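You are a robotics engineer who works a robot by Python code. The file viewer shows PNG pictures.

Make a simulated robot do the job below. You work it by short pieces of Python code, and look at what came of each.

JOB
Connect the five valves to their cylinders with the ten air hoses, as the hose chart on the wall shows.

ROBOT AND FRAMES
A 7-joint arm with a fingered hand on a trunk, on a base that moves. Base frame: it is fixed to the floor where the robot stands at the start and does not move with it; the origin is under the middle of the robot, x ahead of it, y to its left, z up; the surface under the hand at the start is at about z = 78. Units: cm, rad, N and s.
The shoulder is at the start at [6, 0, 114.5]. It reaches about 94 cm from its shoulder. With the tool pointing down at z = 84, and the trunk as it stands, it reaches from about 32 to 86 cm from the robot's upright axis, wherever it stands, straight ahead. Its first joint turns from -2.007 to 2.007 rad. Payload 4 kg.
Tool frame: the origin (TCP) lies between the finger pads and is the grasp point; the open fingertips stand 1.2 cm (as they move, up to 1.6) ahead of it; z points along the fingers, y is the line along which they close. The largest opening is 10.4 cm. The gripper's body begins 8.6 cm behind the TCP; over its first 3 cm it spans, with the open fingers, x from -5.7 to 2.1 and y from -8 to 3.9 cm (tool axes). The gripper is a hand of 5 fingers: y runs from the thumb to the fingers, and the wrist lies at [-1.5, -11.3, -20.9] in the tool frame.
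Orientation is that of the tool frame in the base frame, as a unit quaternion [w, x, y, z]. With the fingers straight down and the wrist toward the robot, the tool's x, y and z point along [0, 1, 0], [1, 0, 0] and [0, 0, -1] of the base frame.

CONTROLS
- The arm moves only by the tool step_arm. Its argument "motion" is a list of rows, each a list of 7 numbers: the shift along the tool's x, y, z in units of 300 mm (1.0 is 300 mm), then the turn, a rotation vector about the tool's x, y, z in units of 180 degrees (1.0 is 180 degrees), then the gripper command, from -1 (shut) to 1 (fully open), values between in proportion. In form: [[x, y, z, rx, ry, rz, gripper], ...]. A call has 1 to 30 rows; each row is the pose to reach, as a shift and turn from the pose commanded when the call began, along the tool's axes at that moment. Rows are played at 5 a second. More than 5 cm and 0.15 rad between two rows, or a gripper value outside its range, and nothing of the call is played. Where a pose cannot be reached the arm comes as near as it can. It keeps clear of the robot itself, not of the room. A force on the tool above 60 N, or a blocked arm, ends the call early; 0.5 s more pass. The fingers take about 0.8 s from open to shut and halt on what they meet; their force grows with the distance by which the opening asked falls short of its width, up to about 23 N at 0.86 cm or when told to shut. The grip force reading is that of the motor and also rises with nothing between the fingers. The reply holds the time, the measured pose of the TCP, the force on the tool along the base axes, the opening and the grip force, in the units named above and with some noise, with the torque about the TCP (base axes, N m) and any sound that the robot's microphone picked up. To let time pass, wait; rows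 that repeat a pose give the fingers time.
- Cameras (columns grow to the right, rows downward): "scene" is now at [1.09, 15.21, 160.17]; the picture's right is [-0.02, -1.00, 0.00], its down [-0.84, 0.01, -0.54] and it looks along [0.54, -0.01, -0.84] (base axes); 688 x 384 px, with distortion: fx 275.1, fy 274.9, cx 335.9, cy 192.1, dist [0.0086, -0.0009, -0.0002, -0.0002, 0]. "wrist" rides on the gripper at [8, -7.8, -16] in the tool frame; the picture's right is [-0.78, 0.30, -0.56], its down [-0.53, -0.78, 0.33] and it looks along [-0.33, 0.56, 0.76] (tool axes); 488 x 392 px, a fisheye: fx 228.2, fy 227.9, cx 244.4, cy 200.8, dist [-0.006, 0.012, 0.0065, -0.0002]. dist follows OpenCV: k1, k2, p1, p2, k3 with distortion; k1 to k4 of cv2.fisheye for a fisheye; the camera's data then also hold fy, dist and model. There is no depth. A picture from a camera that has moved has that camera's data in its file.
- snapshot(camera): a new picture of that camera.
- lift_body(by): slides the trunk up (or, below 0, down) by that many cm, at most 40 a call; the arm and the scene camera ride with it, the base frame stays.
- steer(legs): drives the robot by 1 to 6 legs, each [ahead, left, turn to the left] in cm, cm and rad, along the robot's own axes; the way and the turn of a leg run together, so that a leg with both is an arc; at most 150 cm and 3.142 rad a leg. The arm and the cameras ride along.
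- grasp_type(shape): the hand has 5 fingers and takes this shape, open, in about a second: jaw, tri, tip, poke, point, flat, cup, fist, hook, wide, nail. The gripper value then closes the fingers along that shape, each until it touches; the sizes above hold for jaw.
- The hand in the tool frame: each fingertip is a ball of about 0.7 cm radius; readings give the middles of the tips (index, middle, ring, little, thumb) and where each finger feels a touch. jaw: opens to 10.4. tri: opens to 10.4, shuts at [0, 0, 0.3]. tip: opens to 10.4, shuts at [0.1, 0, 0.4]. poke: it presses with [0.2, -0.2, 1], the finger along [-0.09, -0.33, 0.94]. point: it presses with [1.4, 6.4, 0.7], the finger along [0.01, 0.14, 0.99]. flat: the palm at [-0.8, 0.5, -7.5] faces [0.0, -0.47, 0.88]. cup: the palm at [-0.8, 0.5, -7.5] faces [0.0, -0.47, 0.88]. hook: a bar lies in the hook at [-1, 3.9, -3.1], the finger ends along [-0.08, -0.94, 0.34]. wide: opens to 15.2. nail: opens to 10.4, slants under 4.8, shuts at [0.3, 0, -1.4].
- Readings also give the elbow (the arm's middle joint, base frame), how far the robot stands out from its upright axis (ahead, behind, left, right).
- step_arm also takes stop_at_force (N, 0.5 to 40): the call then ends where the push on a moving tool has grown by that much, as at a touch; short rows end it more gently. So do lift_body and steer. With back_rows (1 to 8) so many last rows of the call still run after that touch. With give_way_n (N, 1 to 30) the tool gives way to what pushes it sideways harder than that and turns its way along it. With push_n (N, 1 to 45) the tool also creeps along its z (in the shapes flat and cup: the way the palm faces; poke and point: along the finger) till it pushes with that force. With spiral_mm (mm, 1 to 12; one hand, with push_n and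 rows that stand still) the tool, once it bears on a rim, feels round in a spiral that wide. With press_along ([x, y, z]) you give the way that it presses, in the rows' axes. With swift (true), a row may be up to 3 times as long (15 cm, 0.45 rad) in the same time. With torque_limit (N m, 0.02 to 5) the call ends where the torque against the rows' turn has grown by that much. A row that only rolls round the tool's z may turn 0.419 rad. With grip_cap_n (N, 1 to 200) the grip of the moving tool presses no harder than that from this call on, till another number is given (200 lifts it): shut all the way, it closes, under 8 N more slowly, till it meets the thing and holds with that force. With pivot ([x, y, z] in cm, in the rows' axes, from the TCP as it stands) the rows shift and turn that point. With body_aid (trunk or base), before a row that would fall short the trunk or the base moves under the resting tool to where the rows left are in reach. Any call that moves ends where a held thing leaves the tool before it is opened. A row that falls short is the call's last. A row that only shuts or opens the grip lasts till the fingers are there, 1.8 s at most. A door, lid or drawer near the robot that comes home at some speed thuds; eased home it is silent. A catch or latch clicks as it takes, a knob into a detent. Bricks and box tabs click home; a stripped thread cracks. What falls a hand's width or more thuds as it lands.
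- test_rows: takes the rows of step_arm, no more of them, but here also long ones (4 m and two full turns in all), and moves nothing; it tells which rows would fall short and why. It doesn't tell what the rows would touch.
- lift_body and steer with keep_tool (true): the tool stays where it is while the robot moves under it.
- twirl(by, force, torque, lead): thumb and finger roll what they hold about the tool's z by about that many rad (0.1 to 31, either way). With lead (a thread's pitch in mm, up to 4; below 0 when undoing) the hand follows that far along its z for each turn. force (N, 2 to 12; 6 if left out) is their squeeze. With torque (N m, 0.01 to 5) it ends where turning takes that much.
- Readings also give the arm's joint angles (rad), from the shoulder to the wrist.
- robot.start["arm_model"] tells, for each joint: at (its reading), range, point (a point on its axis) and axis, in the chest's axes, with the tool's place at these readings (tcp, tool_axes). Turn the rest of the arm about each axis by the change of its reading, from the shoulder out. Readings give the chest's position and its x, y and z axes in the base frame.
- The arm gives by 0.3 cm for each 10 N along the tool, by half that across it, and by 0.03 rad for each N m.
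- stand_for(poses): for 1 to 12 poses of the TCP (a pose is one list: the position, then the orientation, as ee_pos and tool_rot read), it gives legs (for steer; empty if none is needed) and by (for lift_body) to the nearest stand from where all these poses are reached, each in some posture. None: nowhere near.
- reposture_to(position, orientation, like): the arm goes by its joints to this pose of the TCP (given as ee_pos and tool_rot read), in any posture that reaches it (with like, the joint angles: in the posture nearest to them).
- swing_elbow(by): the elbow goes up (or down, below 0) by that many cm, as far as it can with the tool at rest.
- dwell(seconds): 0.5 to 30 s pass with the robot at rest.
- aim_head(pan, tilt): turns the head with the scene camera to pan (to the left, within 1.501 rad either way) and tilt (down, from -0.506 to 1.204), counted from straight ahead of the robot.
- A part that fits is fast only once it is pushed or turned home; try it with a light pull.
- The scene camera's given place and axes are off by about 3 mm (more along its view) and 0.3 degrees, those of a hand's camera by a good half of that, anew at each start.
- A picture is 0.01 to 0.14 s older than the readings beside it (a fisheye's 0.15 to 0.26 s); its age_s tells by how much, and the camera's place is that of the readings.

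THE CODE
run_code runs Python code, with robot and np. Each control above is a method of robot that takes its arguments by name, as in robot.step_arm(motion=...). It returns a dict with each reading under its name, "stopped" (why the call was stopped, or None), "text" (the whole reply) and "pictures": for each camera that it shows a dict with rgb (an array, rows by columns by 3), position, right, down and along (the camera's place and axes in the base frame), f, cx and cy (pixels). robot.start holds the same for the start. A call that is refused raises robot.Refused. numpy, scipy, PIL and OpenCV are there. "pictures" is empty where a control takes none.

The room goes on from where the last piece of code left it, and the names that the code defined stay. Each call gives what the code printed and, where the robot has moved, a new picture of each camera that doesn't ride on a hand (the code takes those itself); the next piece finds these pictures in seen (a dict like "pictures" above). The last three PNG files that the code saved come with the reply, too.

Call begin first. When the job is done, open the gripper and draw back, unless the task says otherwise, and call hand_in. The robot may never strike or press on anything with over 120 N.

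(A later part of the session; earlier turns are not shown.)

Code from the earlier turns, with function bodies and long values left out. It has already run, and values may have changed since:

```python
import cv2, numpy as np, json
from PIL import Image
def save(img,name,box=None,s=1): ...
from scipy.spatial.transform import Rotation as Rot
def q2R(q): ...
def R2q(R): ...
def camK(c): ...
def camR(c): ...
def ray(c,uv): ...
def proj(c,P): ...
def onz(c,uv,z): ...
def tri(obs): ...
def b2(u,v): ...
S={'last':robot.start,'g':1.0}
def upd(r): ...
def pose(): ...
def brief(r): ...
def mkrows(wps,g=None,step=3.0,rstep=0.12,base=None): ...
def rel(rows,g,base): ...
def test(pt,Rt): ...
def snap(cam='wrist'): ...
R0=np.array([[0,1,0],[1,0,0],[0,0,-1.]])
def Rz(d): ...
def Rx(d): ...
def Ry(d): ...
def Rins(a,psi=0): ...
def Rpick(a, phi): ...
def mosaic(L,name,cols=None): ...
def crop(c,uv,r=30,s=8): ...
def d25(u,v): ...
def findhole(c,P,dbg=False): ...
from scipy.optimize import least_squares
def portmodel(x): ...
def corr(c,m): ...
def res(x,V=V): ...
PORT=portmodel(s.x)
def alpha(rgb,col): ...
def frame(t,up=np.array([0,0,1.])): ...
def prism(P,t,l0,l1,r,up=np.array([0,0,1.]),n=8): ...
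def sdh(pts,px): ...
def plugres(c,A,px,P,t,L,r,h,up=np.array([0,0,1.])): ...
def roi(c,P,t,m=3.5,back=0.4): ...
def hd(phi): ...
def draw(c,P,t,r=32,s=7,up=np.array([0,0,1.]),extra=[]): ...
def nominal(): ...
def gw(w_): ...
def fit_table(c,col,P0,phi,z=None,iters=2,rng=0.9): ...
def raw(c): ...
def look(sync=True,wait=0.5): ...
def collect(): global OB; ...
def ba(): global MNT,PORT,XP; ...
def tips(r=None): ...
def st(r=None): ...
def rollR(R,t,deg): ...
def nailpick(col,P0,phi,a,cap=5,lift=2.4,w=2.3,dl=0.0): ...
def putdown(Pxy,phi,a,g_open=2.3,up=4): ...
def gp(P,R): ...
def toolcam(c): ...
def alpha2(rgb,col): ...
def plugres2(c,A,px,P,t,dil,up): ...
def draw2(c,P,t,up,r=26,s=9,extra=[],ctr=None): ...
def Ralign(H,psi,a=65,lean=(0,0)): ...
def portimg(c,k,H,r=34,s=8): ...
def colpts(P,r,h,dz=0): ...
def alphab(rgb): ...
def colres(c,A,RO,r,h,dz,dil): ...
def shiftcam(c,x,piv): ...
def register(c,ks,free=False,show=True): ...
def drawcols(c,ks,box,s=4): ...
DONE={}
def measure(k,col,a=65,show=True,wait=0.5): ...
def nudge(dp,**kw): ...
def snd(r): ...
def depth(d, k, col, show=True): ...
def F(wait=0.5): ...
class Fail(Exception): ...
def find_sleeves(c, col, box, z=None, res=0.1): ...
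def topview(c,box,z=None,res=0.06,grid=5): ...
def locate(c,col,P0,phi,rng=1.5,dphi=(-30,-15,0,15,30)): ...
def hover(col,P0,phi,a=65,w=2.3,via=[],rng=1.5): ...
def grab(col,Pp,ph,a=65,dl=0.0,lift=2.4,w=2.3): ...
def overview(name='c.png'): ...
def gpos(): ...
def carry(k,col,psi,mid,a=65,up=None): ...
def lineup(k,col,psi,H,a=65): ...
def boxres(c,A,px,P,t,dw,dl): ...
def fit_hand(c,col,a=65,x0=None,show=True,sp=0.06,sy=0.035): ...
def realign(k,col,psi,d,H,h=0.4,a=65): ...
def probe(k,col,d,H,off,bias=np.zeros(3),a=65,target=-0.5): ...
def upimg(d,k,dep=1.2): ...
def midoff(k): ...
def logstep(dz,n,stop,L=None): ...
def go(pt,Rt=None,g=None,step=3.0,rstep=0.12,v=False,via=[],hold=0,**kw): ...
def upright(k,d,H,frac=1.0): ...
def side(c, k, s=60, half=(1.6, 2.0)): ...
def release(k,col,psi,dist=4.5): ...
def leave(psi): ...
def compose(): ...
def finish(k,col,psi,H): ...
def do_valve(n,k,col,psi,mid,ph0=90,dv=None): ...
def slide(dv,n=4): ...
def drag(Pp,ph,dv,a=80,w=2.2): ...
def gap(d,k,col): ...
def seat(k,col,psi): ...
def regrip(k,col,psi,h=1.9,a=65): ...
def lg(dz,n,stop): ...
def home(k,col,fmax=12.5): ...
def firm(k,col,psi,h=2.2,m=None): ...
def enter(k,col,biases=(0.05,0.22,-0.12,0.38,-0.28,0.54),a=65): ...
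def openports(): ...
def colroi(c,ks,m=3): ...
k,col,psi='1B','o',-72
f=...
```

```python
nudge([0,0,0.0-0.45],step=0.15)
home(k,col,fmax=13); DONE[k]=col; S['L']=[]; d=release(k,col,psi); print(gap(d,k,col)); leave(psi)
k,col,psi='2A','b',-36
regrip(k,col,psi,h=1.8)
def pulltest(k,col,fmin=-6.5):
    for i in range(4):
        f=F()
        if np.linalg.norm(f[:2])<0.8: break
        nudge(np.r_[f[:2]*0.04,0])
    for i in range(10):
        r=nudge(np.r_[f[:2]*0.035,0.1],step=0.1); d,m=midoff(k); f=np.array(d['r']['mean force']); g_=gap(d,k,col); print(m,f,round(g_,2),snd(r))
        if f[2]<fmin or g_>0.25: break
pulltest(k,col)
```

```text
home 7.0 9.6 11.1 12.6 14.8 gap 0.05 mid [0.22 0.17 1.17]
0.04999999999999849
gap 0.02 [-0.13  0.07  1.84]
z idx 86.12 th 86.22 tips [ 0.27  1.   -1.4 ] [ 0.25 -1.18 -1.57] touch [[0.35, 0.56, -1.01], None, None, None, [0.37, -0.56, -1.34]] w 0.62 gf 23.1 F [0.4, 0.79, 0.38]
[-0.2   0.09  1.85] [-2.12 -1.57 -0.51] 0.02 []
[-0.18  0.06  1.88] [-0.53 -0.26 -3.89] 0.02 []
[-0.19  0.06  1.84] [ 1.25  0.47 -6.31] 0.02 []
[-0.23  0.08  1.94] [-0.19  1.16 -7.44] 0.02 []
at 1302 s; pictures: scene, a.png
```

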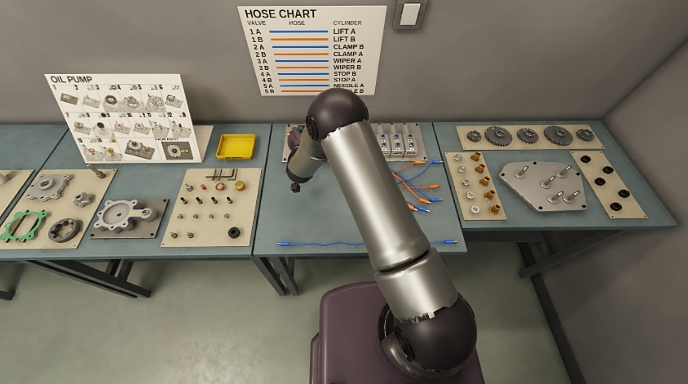

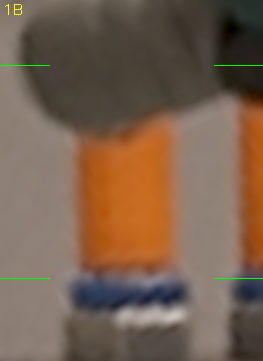

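```python
home(k,col); S['L']=[]; d=release(k,col,psi); print(gap(d,k,col)); leave(psi)
def firm(k,col,psi,h=2.2,m=None):
    L=S.setdefault('L',[]); heard=[]
    if m is None: d,m=midoff(k)
    nudge(np.array([0,0,h])-m-0.1*hd(np.radians(psi)),step=0.3)
    d,m=midoff(k); e=(np.array([0,0,h])-m-0.1*hd(np.radians(psi)))
    if np.linalg.norm(e)>0.08: nudge(e,step=0.2)
    p,R=S['cmd']; r=go(p,R,g=-1,hold=5,grip_cap_n=200); log=[]; ns=0
    if r['width']<0.25: raise Fail('regrip empty')
    f=F()
    for i in range(15):
        lat=f[:2]*0.03*(np.linalg.norm(f[:2])>1.5)
        r=nudge(np.r_[lat,-0.2],step=0.1); heard+=snd(r); f=F(); heard+=snd(S['last']); sn=any('snap' in x for x in heard); log.append(f"{f[2]:.1f}"+('*' if sn else ''))
        ns+=sn
        if (sn and (f[2]>16 or ns>=5)) or f[2]>19 or r['stopped']: break
    F(2.0); d,m=midoff(k); g0=gap(d,k,col); L.append(upimg(d,k)); print('push',' '.join(log),f,'mid',m,'gap',round(g0,2),heard)
    if not sn:
        nudge([0,0,f[2]/17],step=0.2); return False
    log=[]; m0=m
    for i in range(18):
        r=nudge(np.r_[f[:2]*0.02*(f[2]<7),0.2 if f[2]>5 else 0.1],step=0.1)
        if f[2]>5: f=F(); log.append(f"{f[2]:.1f}")
        else:
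            d,m2=midoff(k); f=np.array(d['r']['mean force']); g_=gap(d,k,col); log.append(f"{f[2]:.1f}/{g_:.2f}")
            if f[2]<-4.5 or m2[2]-m0[2]>0.45: break
    print('pull',' '.join(log),'mid',m2,snd(r))
    home(k,col,fmax=14)
    DONE[k]=col; return True
k,col,psi='1A','b',-57
do_valve(10,k,col,psi,(50,29,92))
```

```text
home -1.7 5.1 5.5 8.3 10.6 11.2 13.3 gap 0.02 mid [-0.06  0.15  1.73]
0.019999999999998463
plug [33.17 30.12 78.58] 89.5 e 0.095 sc 1.0
G at [33.17 30.07 78.86] [[-0.33, 1.78, -0.68], None, None, None, [-0.19, -2.21, -0.64]]
z idx 81.08 th 80.97 tips [ 0.45  0.92 -1.42] [ 0.19 -1.33 -1.41] touch [[0.3, 0.36, -1.23], None, None, None, [0.2, -0.66, -1.43]] w 0.62 gf 4.6 F [0.06, -0.12, -0.1]
hand: along -0.25 out 0.19 y -0.01 pitch 3.3 yaw -2.5 dil 0.52 1.76 e 0.113 tip [ 2.25 -0.32 -0.14]
z idx 91.76 th 91.89 tips [ 0.45  0.92 -1.42] [ 0.34 -1.32 -1.51] touch [[0.37, 0.35, -1.23], None, None, None, [0.14, -0.67, -1.37]] w 0.61 gf 4.3 F [-0.04, -0.11, -0.3]
hand: along -0.18 out 0.21 y -0.09 pitch -2.0 yaw 1.3 dil -1.12 1.34 e 0.244 tip [ 2.49 -0.23 -0.35]
hand: along -0.15 out 0.22 y -0.08 pitch -1.2 yaw 0.8 dil -1.15 0.78 e 0.121 tip [ 2.34 -0.18 -0.3 ]
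reg [-0.07 -0.08 -0.01] [-0.5  0.1 -0.4] [-0.81  0.69  0.34  0.  ] 3 e 0.122
tip-port [ 0.08 -0.03  0.34] axis [-0.   -0.08 -1.  ] F [0.02, 0.14, -0.07]
bias 0.05 > 0.15/0.2 > 0.14/0.0 > 0.13/-0.1 > > > > > 0.08/0.0 > 0.06/-0.4 > 0.06/-0.2 -0.02/0.7 -0.10/0.6 -0.17/1.6 -0.31/2.9 -0.37/4.4 -0.53/5.3 off [ 0.01  0.17 -0.53] F [0.07 1.37 5.31] along -0.30 y -0.08 pitch -5.9 yaw 4.1 e 0.12 w 0.59
open: gap 0.74 mid [0.08 0.25 1.81]
push 4.2 6.5 9.3 11.2 13.7 16.1 17.6 12.4* 16.7* [-3.29  0.16 16.67] mid [-0.06  0.33  1.39] gap 0.02 ['heard: snap']
pull 13.8 10.6 7.9 3.4 1.6/0.02 -0.0/0.02 -0.2/0.02 -1.7/0.02 -3.2/0.05 -3.7/0.23 -3.3/0.32 mid [-0.09  0.29  1.87] []
home 0.3 4.5 7.4 8.6 9.5 10.4 10.7 12.2 14.3 gap 0.02 mid [-0.08  0.39  1.3 ]
at 1423 s; pictures: scene, a.png, c.png
```

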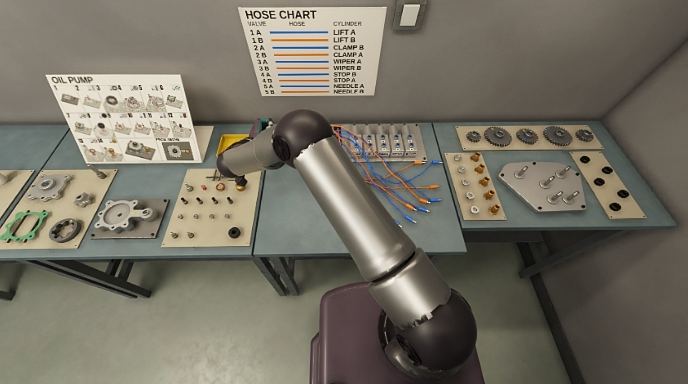

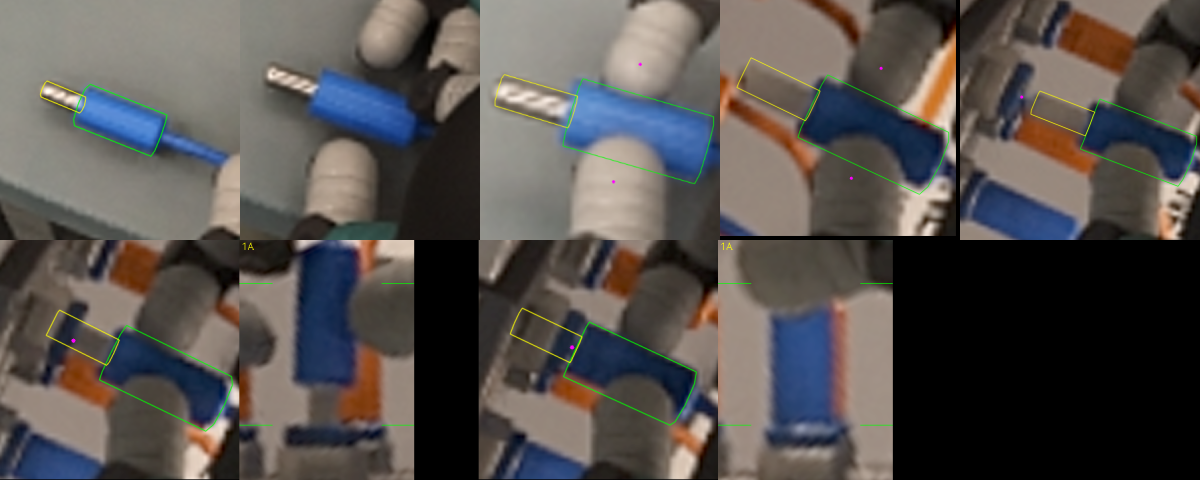

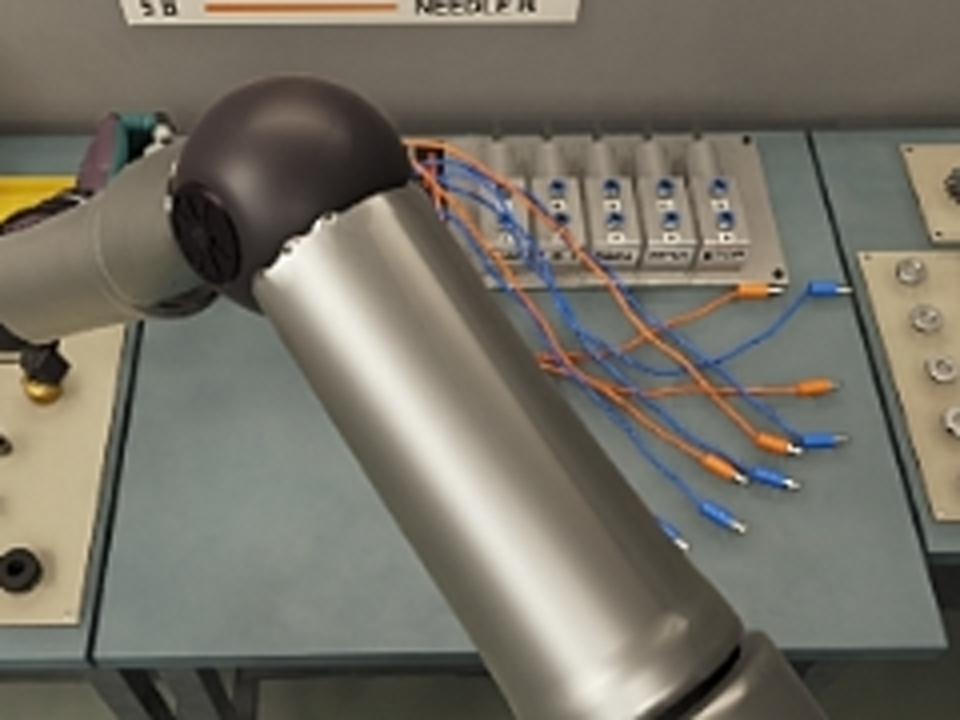

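```python
go(*gp((55,28,100),Rins(55,-60)))
go((52,5,104),R0); go((58,-14,100),R0)
c=look(); cA=c; save(c['rgb'],'a.png',None,2)
Image.fromarray(topview(c,(33,76,-27,20),res=0.045)).save('b.png')
go((52,-35,106),R0,v=True); overview()
```

```text
OFF 6.16 0.003 ['out of reach, approached as far as the arm can: row 6 (row 6: joint 7 at its end (1 is at the shoulder); short by 0.6 cm and 0.0 rad)']
t=1433 pos=[ 53.43 -29.25 104.3 ] F=[-0.8 -0.7 -1. ] w=2.0 gf=0.0 STOP:off
at 1433 s; pictures: scene, a.png, b.png, c.png
```

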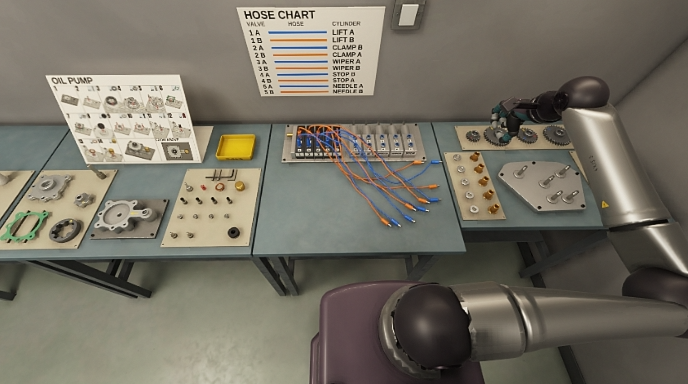

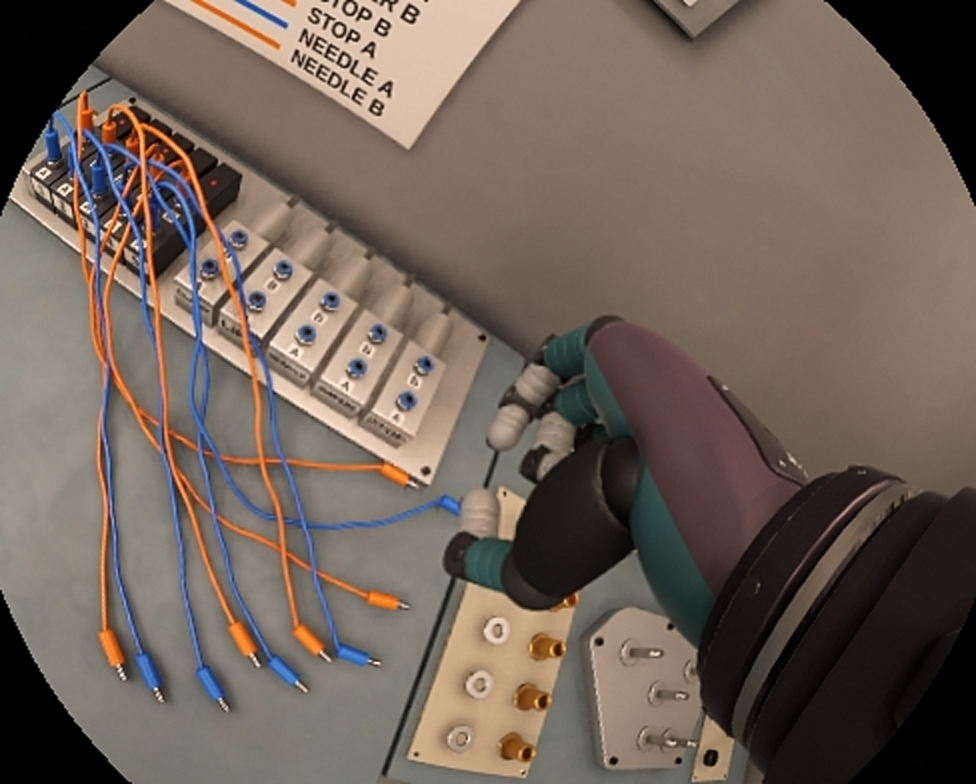

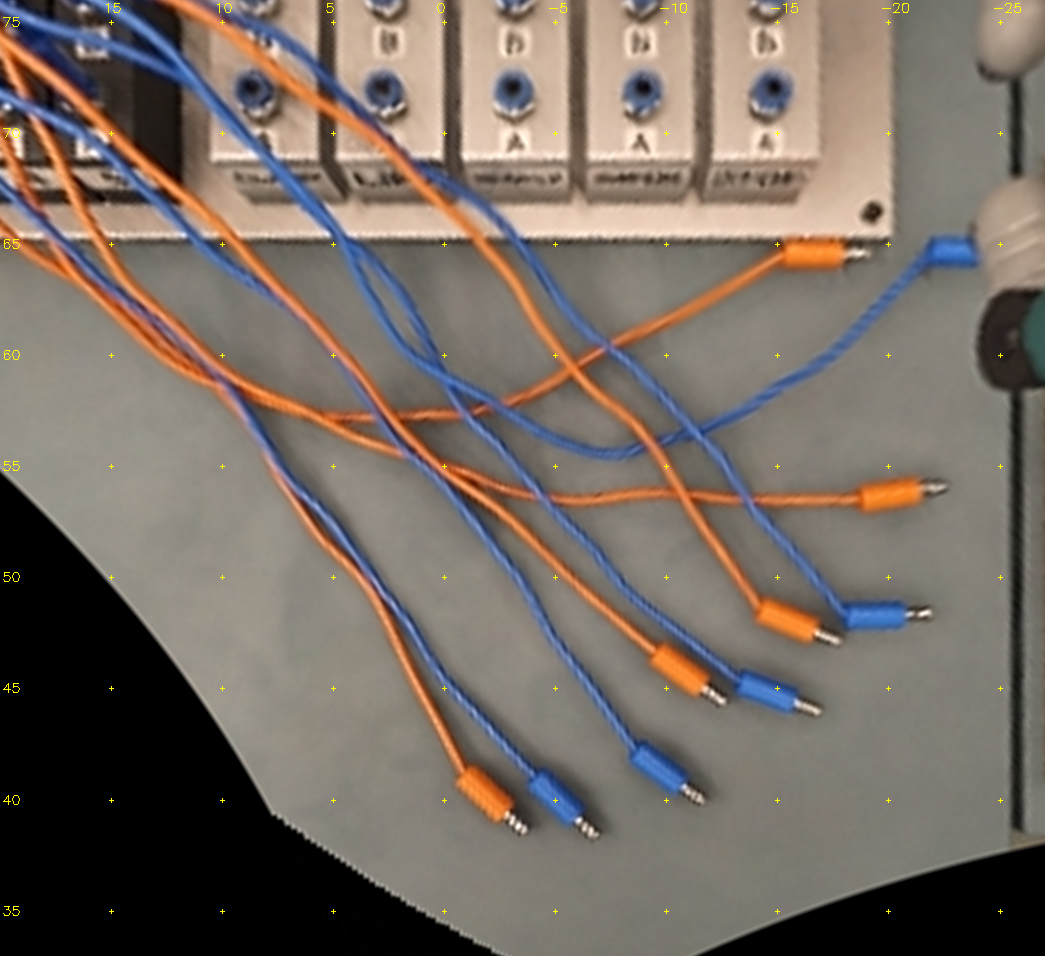

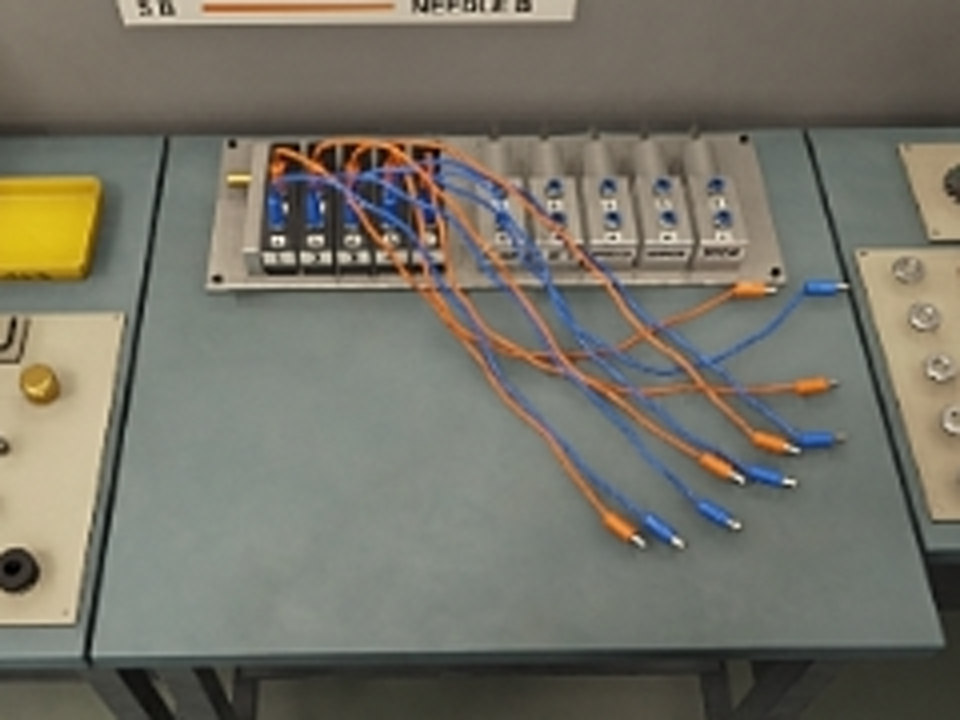

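```python
print(S['last']['elbow'],S['last']['joint angles'])
go((60,-10,104),R0); go((74,-4,100),R0)
c=look(); cB=c; print(c['position'])
Image.fromarray(topview(c,(55,80,-12,24),z=87,res=0.04)).save('a.png')
print(test(*gp((66,-8,92),Rins(65,35)))[:200])
go(*gp((64,-8,98),Rins(55,10)),via=[((66,-6,104),R0)]); go(*gp((67,-7,91),Rins(65,35)),v=True)
c=look(); save(c['rgb'],'b.png',None,2); print(S['last']['elbow'],S['last']['joint angles'])
```

```text
[8.63, -34.79, 115.63] [1.497, 1.501, 1.85, 1.6, 1.573, -1.206, -3.012]
[ 66.15   3.84 116.2 ]
would fall short: row 1 (row 1: joint 7 at its end (1 is at the shoulder); short by 8.1 cm and 1.641 rad; another posture of the arm reaches the last pose; with body_aid the robot looks for a place fr
OFF 4.24 1.207 ['out of reach, approached as far as the arm can: row 11 (row 11: joint 7 at its end (1 is at the shoulder); short by 0.3 cm and 0.07 rad)']
t=1440 pos=[ 65.68  -6.76 101.45] F=[-0.7 -0.1  0.1] w=2.0 gf=0.1 STOP:off
OFF 10.91 1.628 ['out of reach, approached as far as the arm can: row 1 (row 1: joint 7 at its end (1 is at the shoulder); short by 0.7 cm and 0.105 rad)']
t=1441 pos=[ 65.79  -6.56 101.24] F=[-0.4 -1.2  0.2] w=2.0 gf=0.0 STOP:off
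[20.73, -27.12, 129.64] [1.075, 1.089, 1.295, 1.724, 1.564, -0.386, -3.005]
at 1441 s; pictures: scene, a.png, b.png
```

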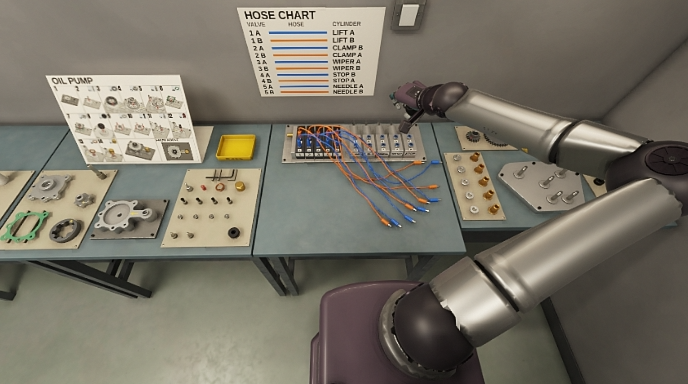

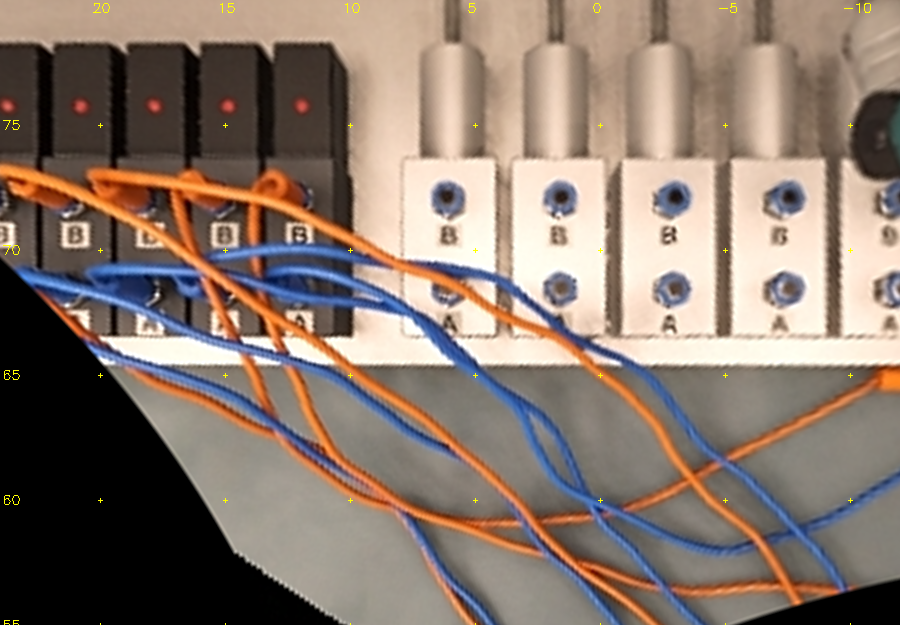

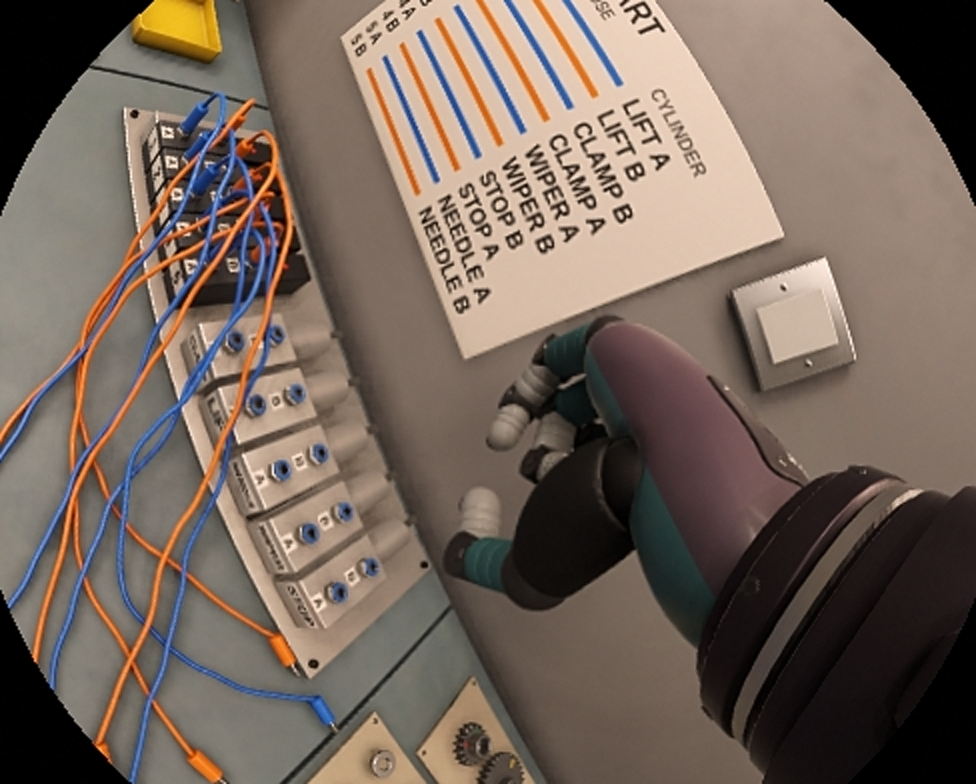

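```python
AM=robot.start['arm_model']; Q0=np.array(AM['at']); QR=np.array(AM['range']); AP=np.array(AM['point']); AX=np.array(AM['axis']); AX/=np.linalg.norm(AX,axis=1)[:,None]
T0=np.array(AM['tcp']); RT0=np.array(AM['tool_axes']).T
def fk(q,chest=None):
    chest=np.array(S['last']['chest position']) if chest is None else chest
    R=np.eye(3); t=np.zeros(3); pts=[]
    for i in range(7):
        pts.append(R@AP[i]+t+chest)
        Ri=Rot.from_rotvec(AX[i]*(q[i]-Q0[i])).as_matrix(); t=t+R@(AP[i]-Ri@AP[i]); R=R@Ri
    return R@T0+t+chest,R@RT0,pts
def ik(P,R,q0,chest=None,w=0.02):
    mid=QR.mean(1); half=(QR[:,1]-QR[:,0])/2
    def f(q):
        p,Rr,pts=fk(q,chest); return np.r_[(p-P),Rot.from_matrix(R.T@Rr).as_rotvec()*30,w*((q-mid)/half)**4*10,w*0.02*(135-pts[3][2])]
    so=least_squares(f,np.clip(q0,QR[:,0]+.01,QR[:,1]-.01),bounds=(QR[:,0],QR[:,1]),max_nfev=80); p,Rr,pts=fk(so.x,chest)
    return so.x,float(np.linalg.norm(so.fun[:6])),pts[3],float(np.min(np.minimum(so.x-QR[:,0],QR[:,1]-so.x)))
def iks(P,R,chest=None,n=14):
    rs=np.random.RandomState(0); out=[]
    for i in range(n):
        q,e,el,mg=ik(P,R,QR[:,0]+rs.rand(7)*(QR[:,1]-QR[:,0]),chest)
        if e<0.1 and not any(np.abs(q-o[0]).max()<0.3 for o in out): out.append((q,el,round(mg,2)))
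    return sorted(out,key=lambda o:-o[2])
print(fk(S['last']['joint angles'])[0],pose()[0],S['last']['chest position'])
for nm,(P,R) in dict(pick130=gp((41.5,-9.7,78.9),Rpick(65,-130)),pick90=gp((53.7,-20,78.9),Rpick(65,-85)),clampB=gp((72.6,6.5,86),Rins(65,35)),stopB=gp((72.6,-13.5,86),Rins(65,35)),stopB0=gp((72.6,-13.5,86),Rins(65,0))).items():
    print(nm)
    for o in iks(P,R)[:4]: print('   ',*o)
```

```text
[ 65.69  -6.6  101.47] [ 65.78  -6.53 101.22] [0.21, -0.07, 113.33]
pick130
    [ 0.57  1.33  0.59  1.37 -0.55  1.42 -2.1 ] [ 34.73 -18.38 121.81] 0.58
    [ 0.76  1.51  0.94  1.37  2.25 -1.6   1.23] [ 31.48 -24.12 115.52] 0.41
    [-0.39  1.51 -0.94  1.37 -2.25 -1.6   0.09] [ 38.43  13.14 115.56] 0.41
pick90
    [-0.36  1.82 -1.41  1.01 -2.16 -1.58 -0.52] [ 37.84  12.01 104.88] 0.43
    [ 0.42  1.43  0.53  1.01  2.14 -1.59  0.34] [ 37.78 -14.11 118.38] 0.42
    [-0.35  1.77 -1.33  1.01  0.89  1.54  2.65] [ 38.31  11.81 106.55] 0.35
    [ 0.44  1.44  0.59  1.01 -1.06  1.61 -2.78] [ 37.47 -14.98 117.81] 0.22
clampB
    [ 0.23  1.4   0.05  0.91 -1.84 -1.28 -0.42] [ 39.68  -7.98 119.32] 0.73
    [ 0.65  2.05  1.91  0.91  2.2  -1.13  0.39] [ 30.84 -19.    97.35] 0.65
    [ 0.19  1.4  -0.05  0.91  1.39  1.32  2.71] [ 39.99  -6.5  119.33] 0.29
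    [ 0.66  2.04  1.9   0.91 -0.92  1.12 -2.76] [ 30.87 -19.14  97.56] 0.25
stopB
    [ 0.45  1.74 -0.5   0.21 -1.47 -1.71 -0.15] [ 37.19 -15.14 107.61] 0.17
    [ 0.48  1.72 -0.17  0.21 -1.81 -1.67 -0.15] [ 36.72 -16.21 108.02] 0.17
    [ 0.6   1.87  1.99  0.21  2.3  -1.63  0.03] [ 33.73 -18.97 103.06] 0.17
    [ 0.5   1.72 -0.01  0.21  1.17  1.66  3.  ] [ 36.47 -16.72 108.12] 0.01
stopB0
    [ 0.67  1.32  0.35  1.18 -1.78 -0.85 -0.57] [ 32.75 -21.07 122.02] 1.09
    [ 0.47  1.29  0.01  1.18 -1.48 -1.04 -0.58] [ 36.04 -15.33 123.2 ] 0.97
    [ 0.25  1.32 -0.36  1.18 -1.18 -1.25 -0.53] [ 38.95  -8.61 121.94] 0.76
    [ 1.07  2.09  1.79  1.18  2.05 -0.71  0.69] [ 20.68 -26.8   96.04] 0.62
at 1441 s; pictures: none, as the robot has not moved
```

```python
p,R=S['cmd']; go((50,-8,110),R,v=True)
P,R=gp((44,-6,102),Rpick(65,-135))
q,e,el,mg=ik(P,R,np.array([-0.39,1.3,-0.94,1.37,-2.25,-1.6,0.09])); print(q,e,el,mg)
qa=np.array(S['last']['joint angles'])
for s_ in np.linspace(0,1,9):
    p_,R_,pts=fk(qa+(q-qa)*s_); print(p_,pts[3],pts[5],p_+R_@[8,-7.8,-16])
```

```text
OFF 9.51 0.007 ['out of reach, approached as far as the arm can: row 3 (row 3: joint 7 at its end (1 is at the shoulder); short by 0.5 cm and 0.0 rad)']
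t=1442 pos=[ 58.33  -7.25 105.48] F=[ 0.9  0.1 -0.4] w=2.0 gf=0.1 STOP:off
[-0.39  0.97 -0.9   1.39 -2.6  -1.88  0.34] 0.0022830907854500667 [ 32.59  11.1  133.1 ] 0.12604140713712497
[ 58.18  -7.2  105.59] [ 13.36 -30.51 128.64] [ 42.37 -11.79 122.84] [ 42.17  -2.91 115.9 ]
[ 61.04 -14.1   97.12] [ 19.61 -27.95 129.22] [ 46.15  -9.9  115.27] [ 47.18  -3.59 105.97]
[ 65.3  -19.28  95.68] [ 25.1  -24.15 129.79] [ 48.18  -8.71 108.48] [51.52 -5.68 98.15]
[ 70.8  -18.02  99.22] [ 29.6  -19.29 130.36] [ 49.27  -8.68 103.42] [55.43 -7.13 94.11]
[ 74.08  -8.82 102.61] [ 32.9  -13.64 130.92] [ 50.32  -9.66 100.82] [57.42 -6.08 92.83]
[ 71.04   3.37 101.29] [ 34.89  -7.47 131.48] [ 51.98 -10.95 101.13] [55.6  -4.68 92.49]
[61.58  9.52 95.87] [ 35.48  -1.08 132.02] [ 54.37 -11.52 104.47] [51.32 -7.03 94.59]
[50.74  4.58 93.16] [ 34.69   5.2  132.56] [ 57.02 -10.43 110.6 ] [ 48.64 -12.01 103.22]
[ 43.71  -6.29 100.65] [ 32.59  11.1  133.1 ] [ 58.94  -7.09 118.97] [ 48.88 -12.15 118.53]
at 1442 s; pictures: scene
```

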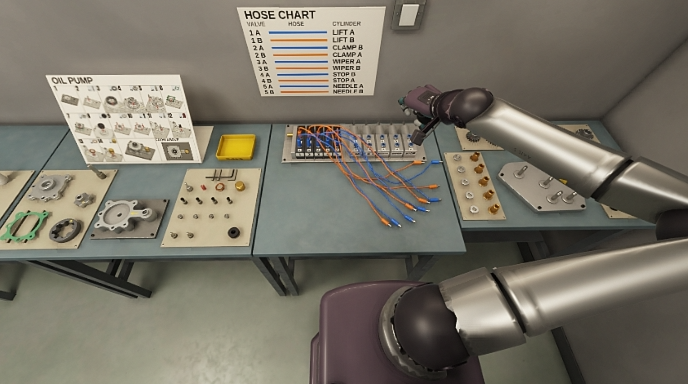

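```python
r=upd(robot.lift_body(by=12)); print(brief(r))
P,R=gp((46,-6,112),Rpick(65,-150))
q,e,el,mg=ik(P,R,q); print(q,e,el,mg)
r=upd(robot.reposture_to(position=list(map(float,P)),orientation=R2q(R),like=list(map(float,q)))); print(r['text'])
r=upd(robot.lift_body(by=-12)); S['cmd']=pose(); print(brief(r),r['joint angles'],r['elbow'])
```

```text
t=1444 pos=[ 58.26  -7.3  117.46] F=[-1.2 -0.7 -0.4] w=2.0 gf=0.1
[-0.2   0.96 -0.69  1.32 -2.53 -1.84  0.63] 0.0020019400304218784 [ 34.13   5.76 145.4 ] 0.16353568998474421
t: 1451.4
ee_pos: [45.52, -6.23, 110.68]
tool_rot: [-0.209, -0.252, 0.943, -0.053]
wrist_force: [-0.2, -0.3, -0.1]
moment: [0.0, 0.0, 0.05]
width: 2.0
gripper_force: 0.0
shape: nail
fingertips: [[0.34, 1.65, -1.32], [-0.79, -0.39, -4.77], [-2.4, -0.74, -5.51], [-3.61, -0.81, -6.17], [0.25, -1.65, -1.53]]
joint angles: [-0.215, 0.963, -0.717, 1.328, -2.52, -1.85, 0.609]
elbow: [34.19, 6.13, 145.4]
trunk travel left (down, up): [-83.4, 15.6]
robot x, y, heading: [0.36, 0.21, 0.001]
stands out: [66.8, 27.6, 27.6, 27.6]
chest position: [0.2, 0.12, 125.38]
chest axes: [[1.0, 0.0, -0.0019], [0.0, 1.0, -0.0006], [0.0019, 0.0006, 1.0]]
head pan, tilt: [-0.016, 1.004]
t=1453 pos=[45.58 -6.05 98.73] F=[ 0.4 -0.6  0.4] w=2.0 gf=0.1 [-0.209, 0.958, -0.705, 1.328, -2.527, -1.847, 0.616] [33.8, 5.97, 133.13]
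at 1453 s; pictures: scene
```

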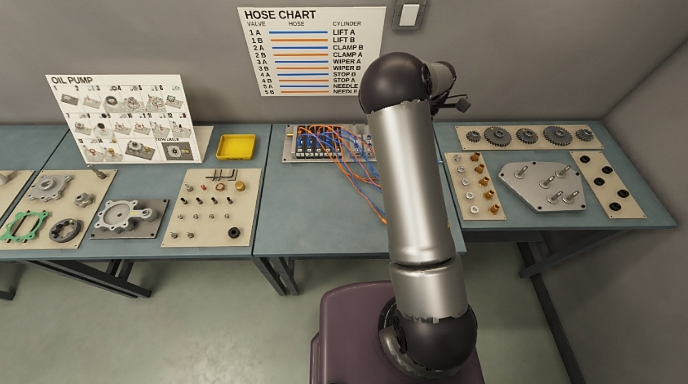

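```python
Ri=Rins(60,50)
print(test(*gp((74,0,92),Ri))[:150])
go(*gp((62,-4,102),Ri),v=True); r=go(*gp((74,0,90),Ri),via=[gp((73,-1,98),Ri)],v=True)
c=look(); d=register(c,openports()); save(c['rgb'],'b.png',None,2.5); print(S['last']['elbow'],S['last']['joint angles'])
mosaic([side(d,k_,70) for k_ in('5A','5B','4A','4B')],'a.png')
```

```text
every row is in reach
fingertips at the last pose, as now bent (base frame): [[72.7, 0.9, 91.8], [72.8, -2.3, 94.5], [73.2, -2.3, 96.3], [73.2, -2.4, 
t=1456 pos=[ 62.92  -3.27 101.36] F=[-0.2 -0.2  0.1] w=2.0 gf=0.1
t=1459 pos=[74.9   0.86 89.22] F=[-0.6 -1.  -0.4] w=2.0 gf=0.0
reg [-0.12 -0.06  0.02] [-3.4 -0.7 -1.9] [-0.94  0.7   0.34 -0.  ] 10 e 0.19
[39.07, -9.85, 107.93] [0.286, 1.733, -0.237, 0.024, -1.81, -1.768, 0.035]
at 1459 s; pictures: scene, b.png, a.png
```

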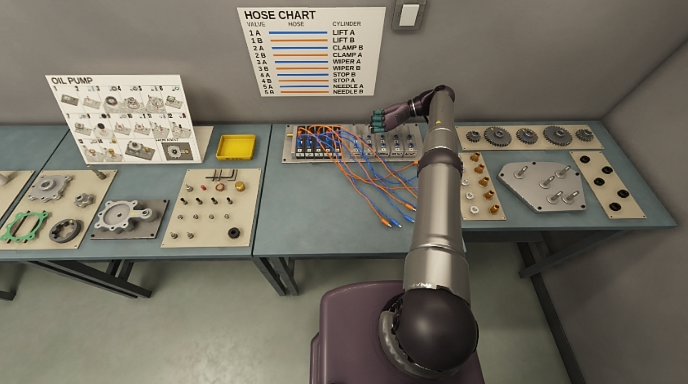

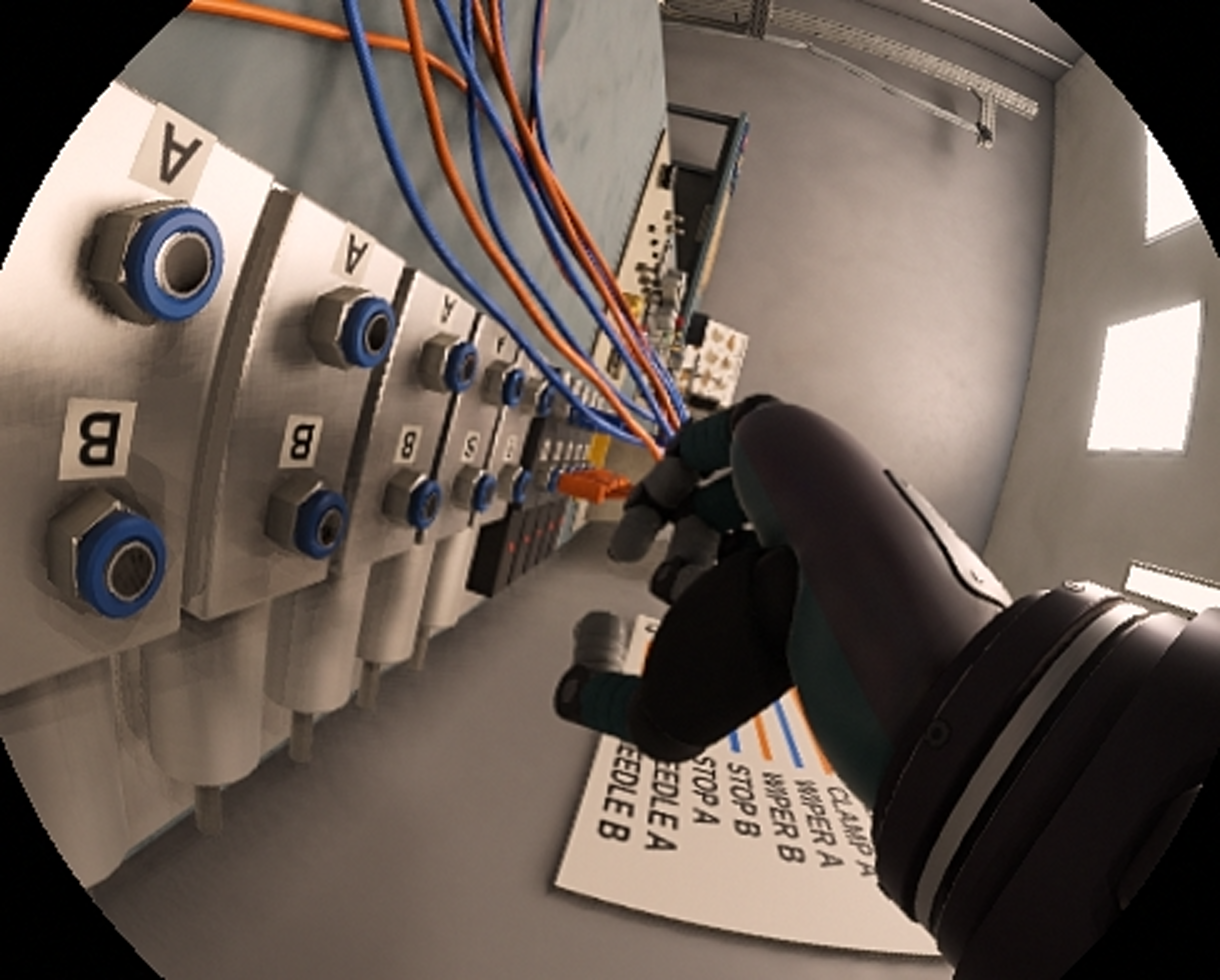

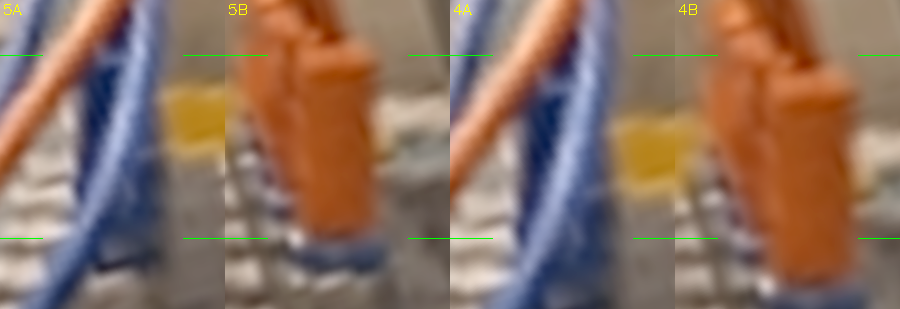

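```python
go(*gp((72,0,99),Ri)); Rq=Rins(30,0)
print(test(*gp((74.5,13.3,88.3),Rq))[:60])
k='5B'
go(*gp(PORT[k]+[2.0,0,13],Rq),g=gw(2.0),via=[gp((70,4,102),Rins(45,25))],v=True)
c=look(); L=[c['rgb']]
r=go(*gp(PORT[k]+[2.0,0,4.1],Rq),step=0.7,stop_at_force=3,v=True)
d,m=midoff(k); print(m,st(),d.get('reg'),d.get('RO')); L.append(d['rgb'])
mosaic([crop(x,(235,235),70,5) for x in L],'a.png')
```

```text
every row is in reach
fingertips at the last pose, as now be
t=1463 pos=[75.55 13.32 96.07] F=[ 0.1 -0.2  0. ] w=2.0 gf=0.1
t=1468 pos=[75.55 13.23 87.17] F=[0.3 0.5 0.5] w=2.0 gf=0.0
[ 1.93 -0.14  4.04] z idx 88.15 th 88.39 tips [ 0.34  1.65 -1.32] [ 0.25 -1.65 -1.53] touch None w 2.0 gf 0.1 F [0.04, -0.12, 0.05] [-0.13 -0.02  0.03  0.   -0.    0.    0.01  0.69  0.34 -0.  ] ['1A', 'CLAMPA', 'CLAMPB', '2A', '2B', 'LIFTA', 'LIFTB', '3A', '4A', '4B', '5A', '5B']
at 1469 s; pictures: scene, a.png
```

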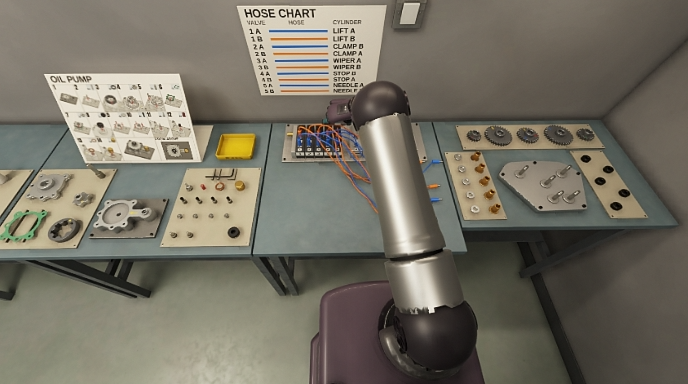

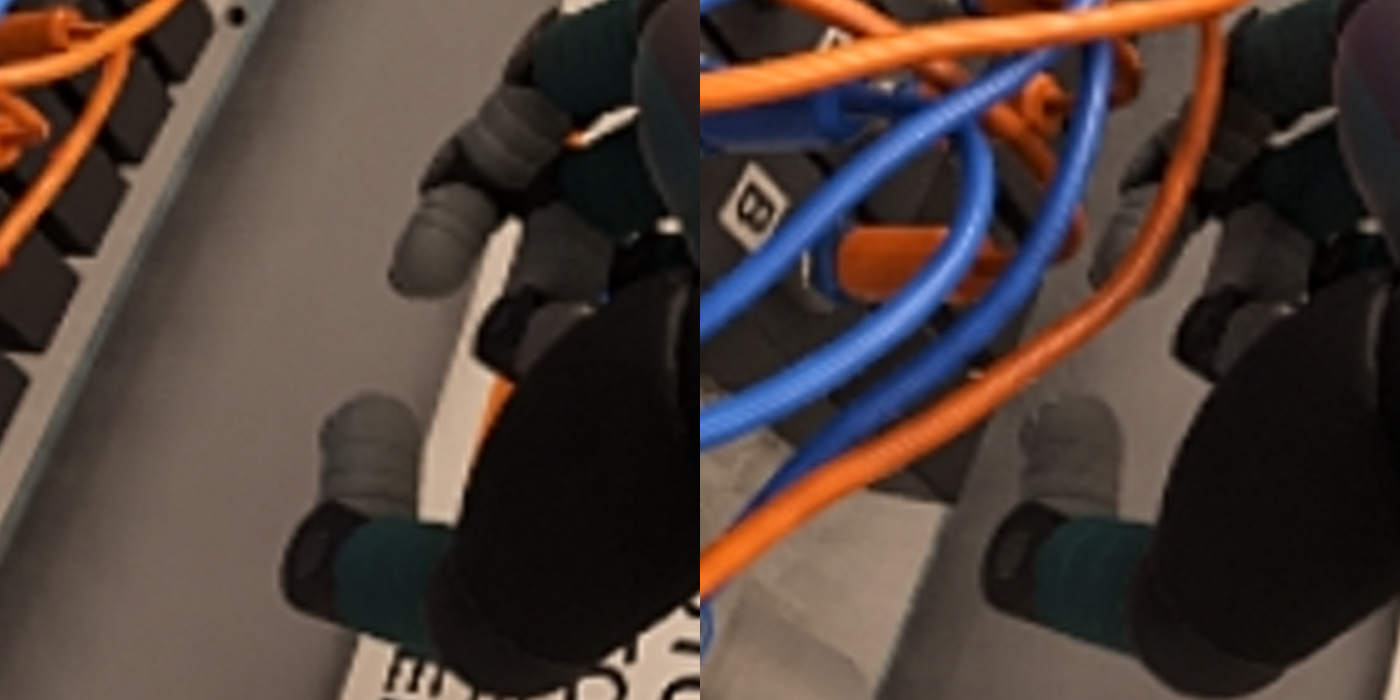

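```python
def shoulder(k,fmax=14,w=0.45):
    d,m=midoff(k); r=nudge(np.array([0,0,4.1])-m,step=0.4,stop_at_force=3); d,m=midoff(k); print('at',m,st())
    L=[crop(d,(240,235),45,5)]
    e=np.array([0,0,4.0])-m; nudge(e)
    p,R=S['cmd']; r=go(p,R,g=gw(w),hold=5,grip_cap_n=15); print(st())
    log=[]
    for i in range(16):
        r=nudge([0,0,-0.15],step=0.1); s1=snd(r); d,m=midoff(k); f=np.array(d['r']['mean force']); log.append(f"{m[2]:.2f}/{f[2]:.1f}/w{d['r']['width']}"+''.join(s1+snd(d['r'])))
        if f[2]>fmax or m[2]<2.7: break
    print(' '.join(log)); print(m,st()); L.append(crop(d,(240,235),45,5))
    nudge([0,0,1.0],step=0.3); p,R=S['cmd']; r=go(p,R,g=gw(2.0),hold=3); mosaic(L,'a.png')
shoulder(k)
```

```text
at [ 0.27 -0.24  4.17] z idx 88.33 th 88.49 tips [ 0.15  1.83 -1.31] [ 0.25 -1.65 -1.53] touch None w 2.0 gf 0.2 F [0.94, 0.11, -0.09]
z idx 88.12 th 88.32 tips [ 0.28  1.04 -1.3 ] [ 0.21 -1.13 -1.48] touch None w 0.68 gf 0.1 F [0.99, 0.18, 0.92]
3.97/2.8/w0.46 3.90/2.5/w0.45 3.69/2.8/w0.52 3.49/3.9/w0.57 3.49/4.8/w0.57 3.43/6.2/w0.49 3.35/8.2/w0.62 3.32/10.3/w0.62 3.29/13.7/w0.7 3.25/15.8/w0.68
[-0.37  0.17  3.25] z idx 87.41 th 87.54 tips [ 0.38  0.89 -1.48] [ 0.2  -1.01 -1.54] touch [[0.67, 0.42, -0.86], None, None, None, [0.52, -0.54, -0.91]] w 0.68 gf 4.6 F [-1.54, -0.85, 15.76]
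at 1492 s; pictures: scene, a.png
```

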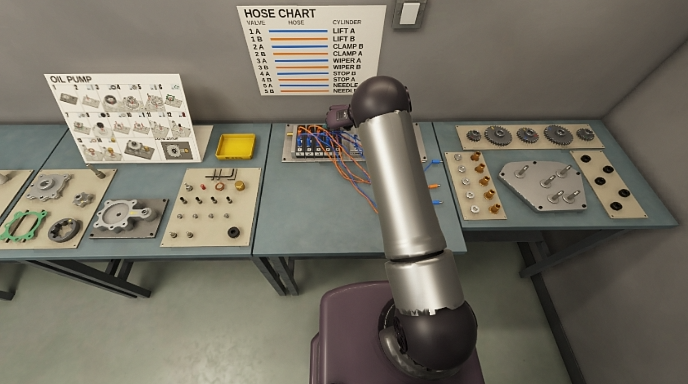

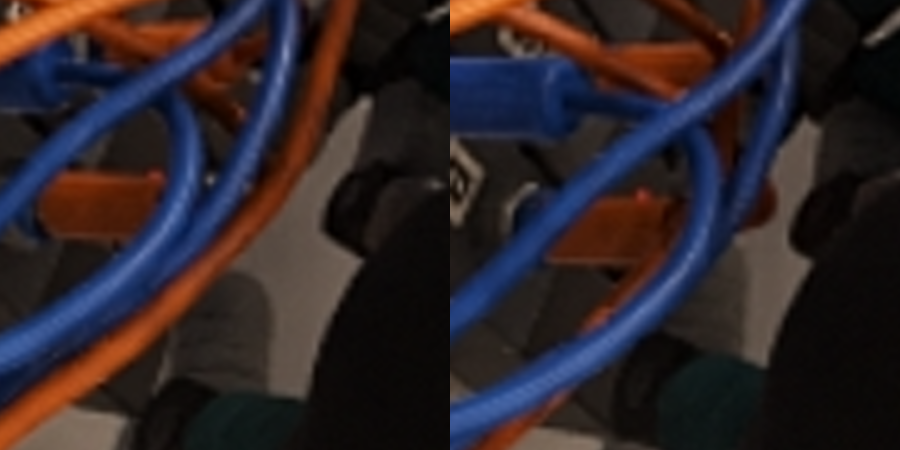

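```python
nudge([2.0,0,0.5],step=0.5); nudge([0,0,10],step=1.5)
go(*gp((74,13,99),Rins(20,-60)),v=True)
c=look(); d=register(c,openports()); save(c['rgb'],'b.png',None,2); print(d['position'],S['last']['joint angles'])
Image.fromarray(topview(d,(60,78,2,24),z=88,res=0.03)).save('a.png')
```

```text
t=1499 pos=[74.44 12.3  97.74] F=[-0.5 -0.7  0.6] w=2.11 gf=0.1
reg [-0.16 -0.21 -0.9 ] [19.5  0.5 -8.3] [0.79 0.69 0.34 0.  ] 6 e 0.408
[ 60.83  19.19 109.41] [-0.661, 1.037, -0.85, 1.25, -1.944, -0.52, 1.986]
at 1499 s; pictures: scene, b.png, a.png
```

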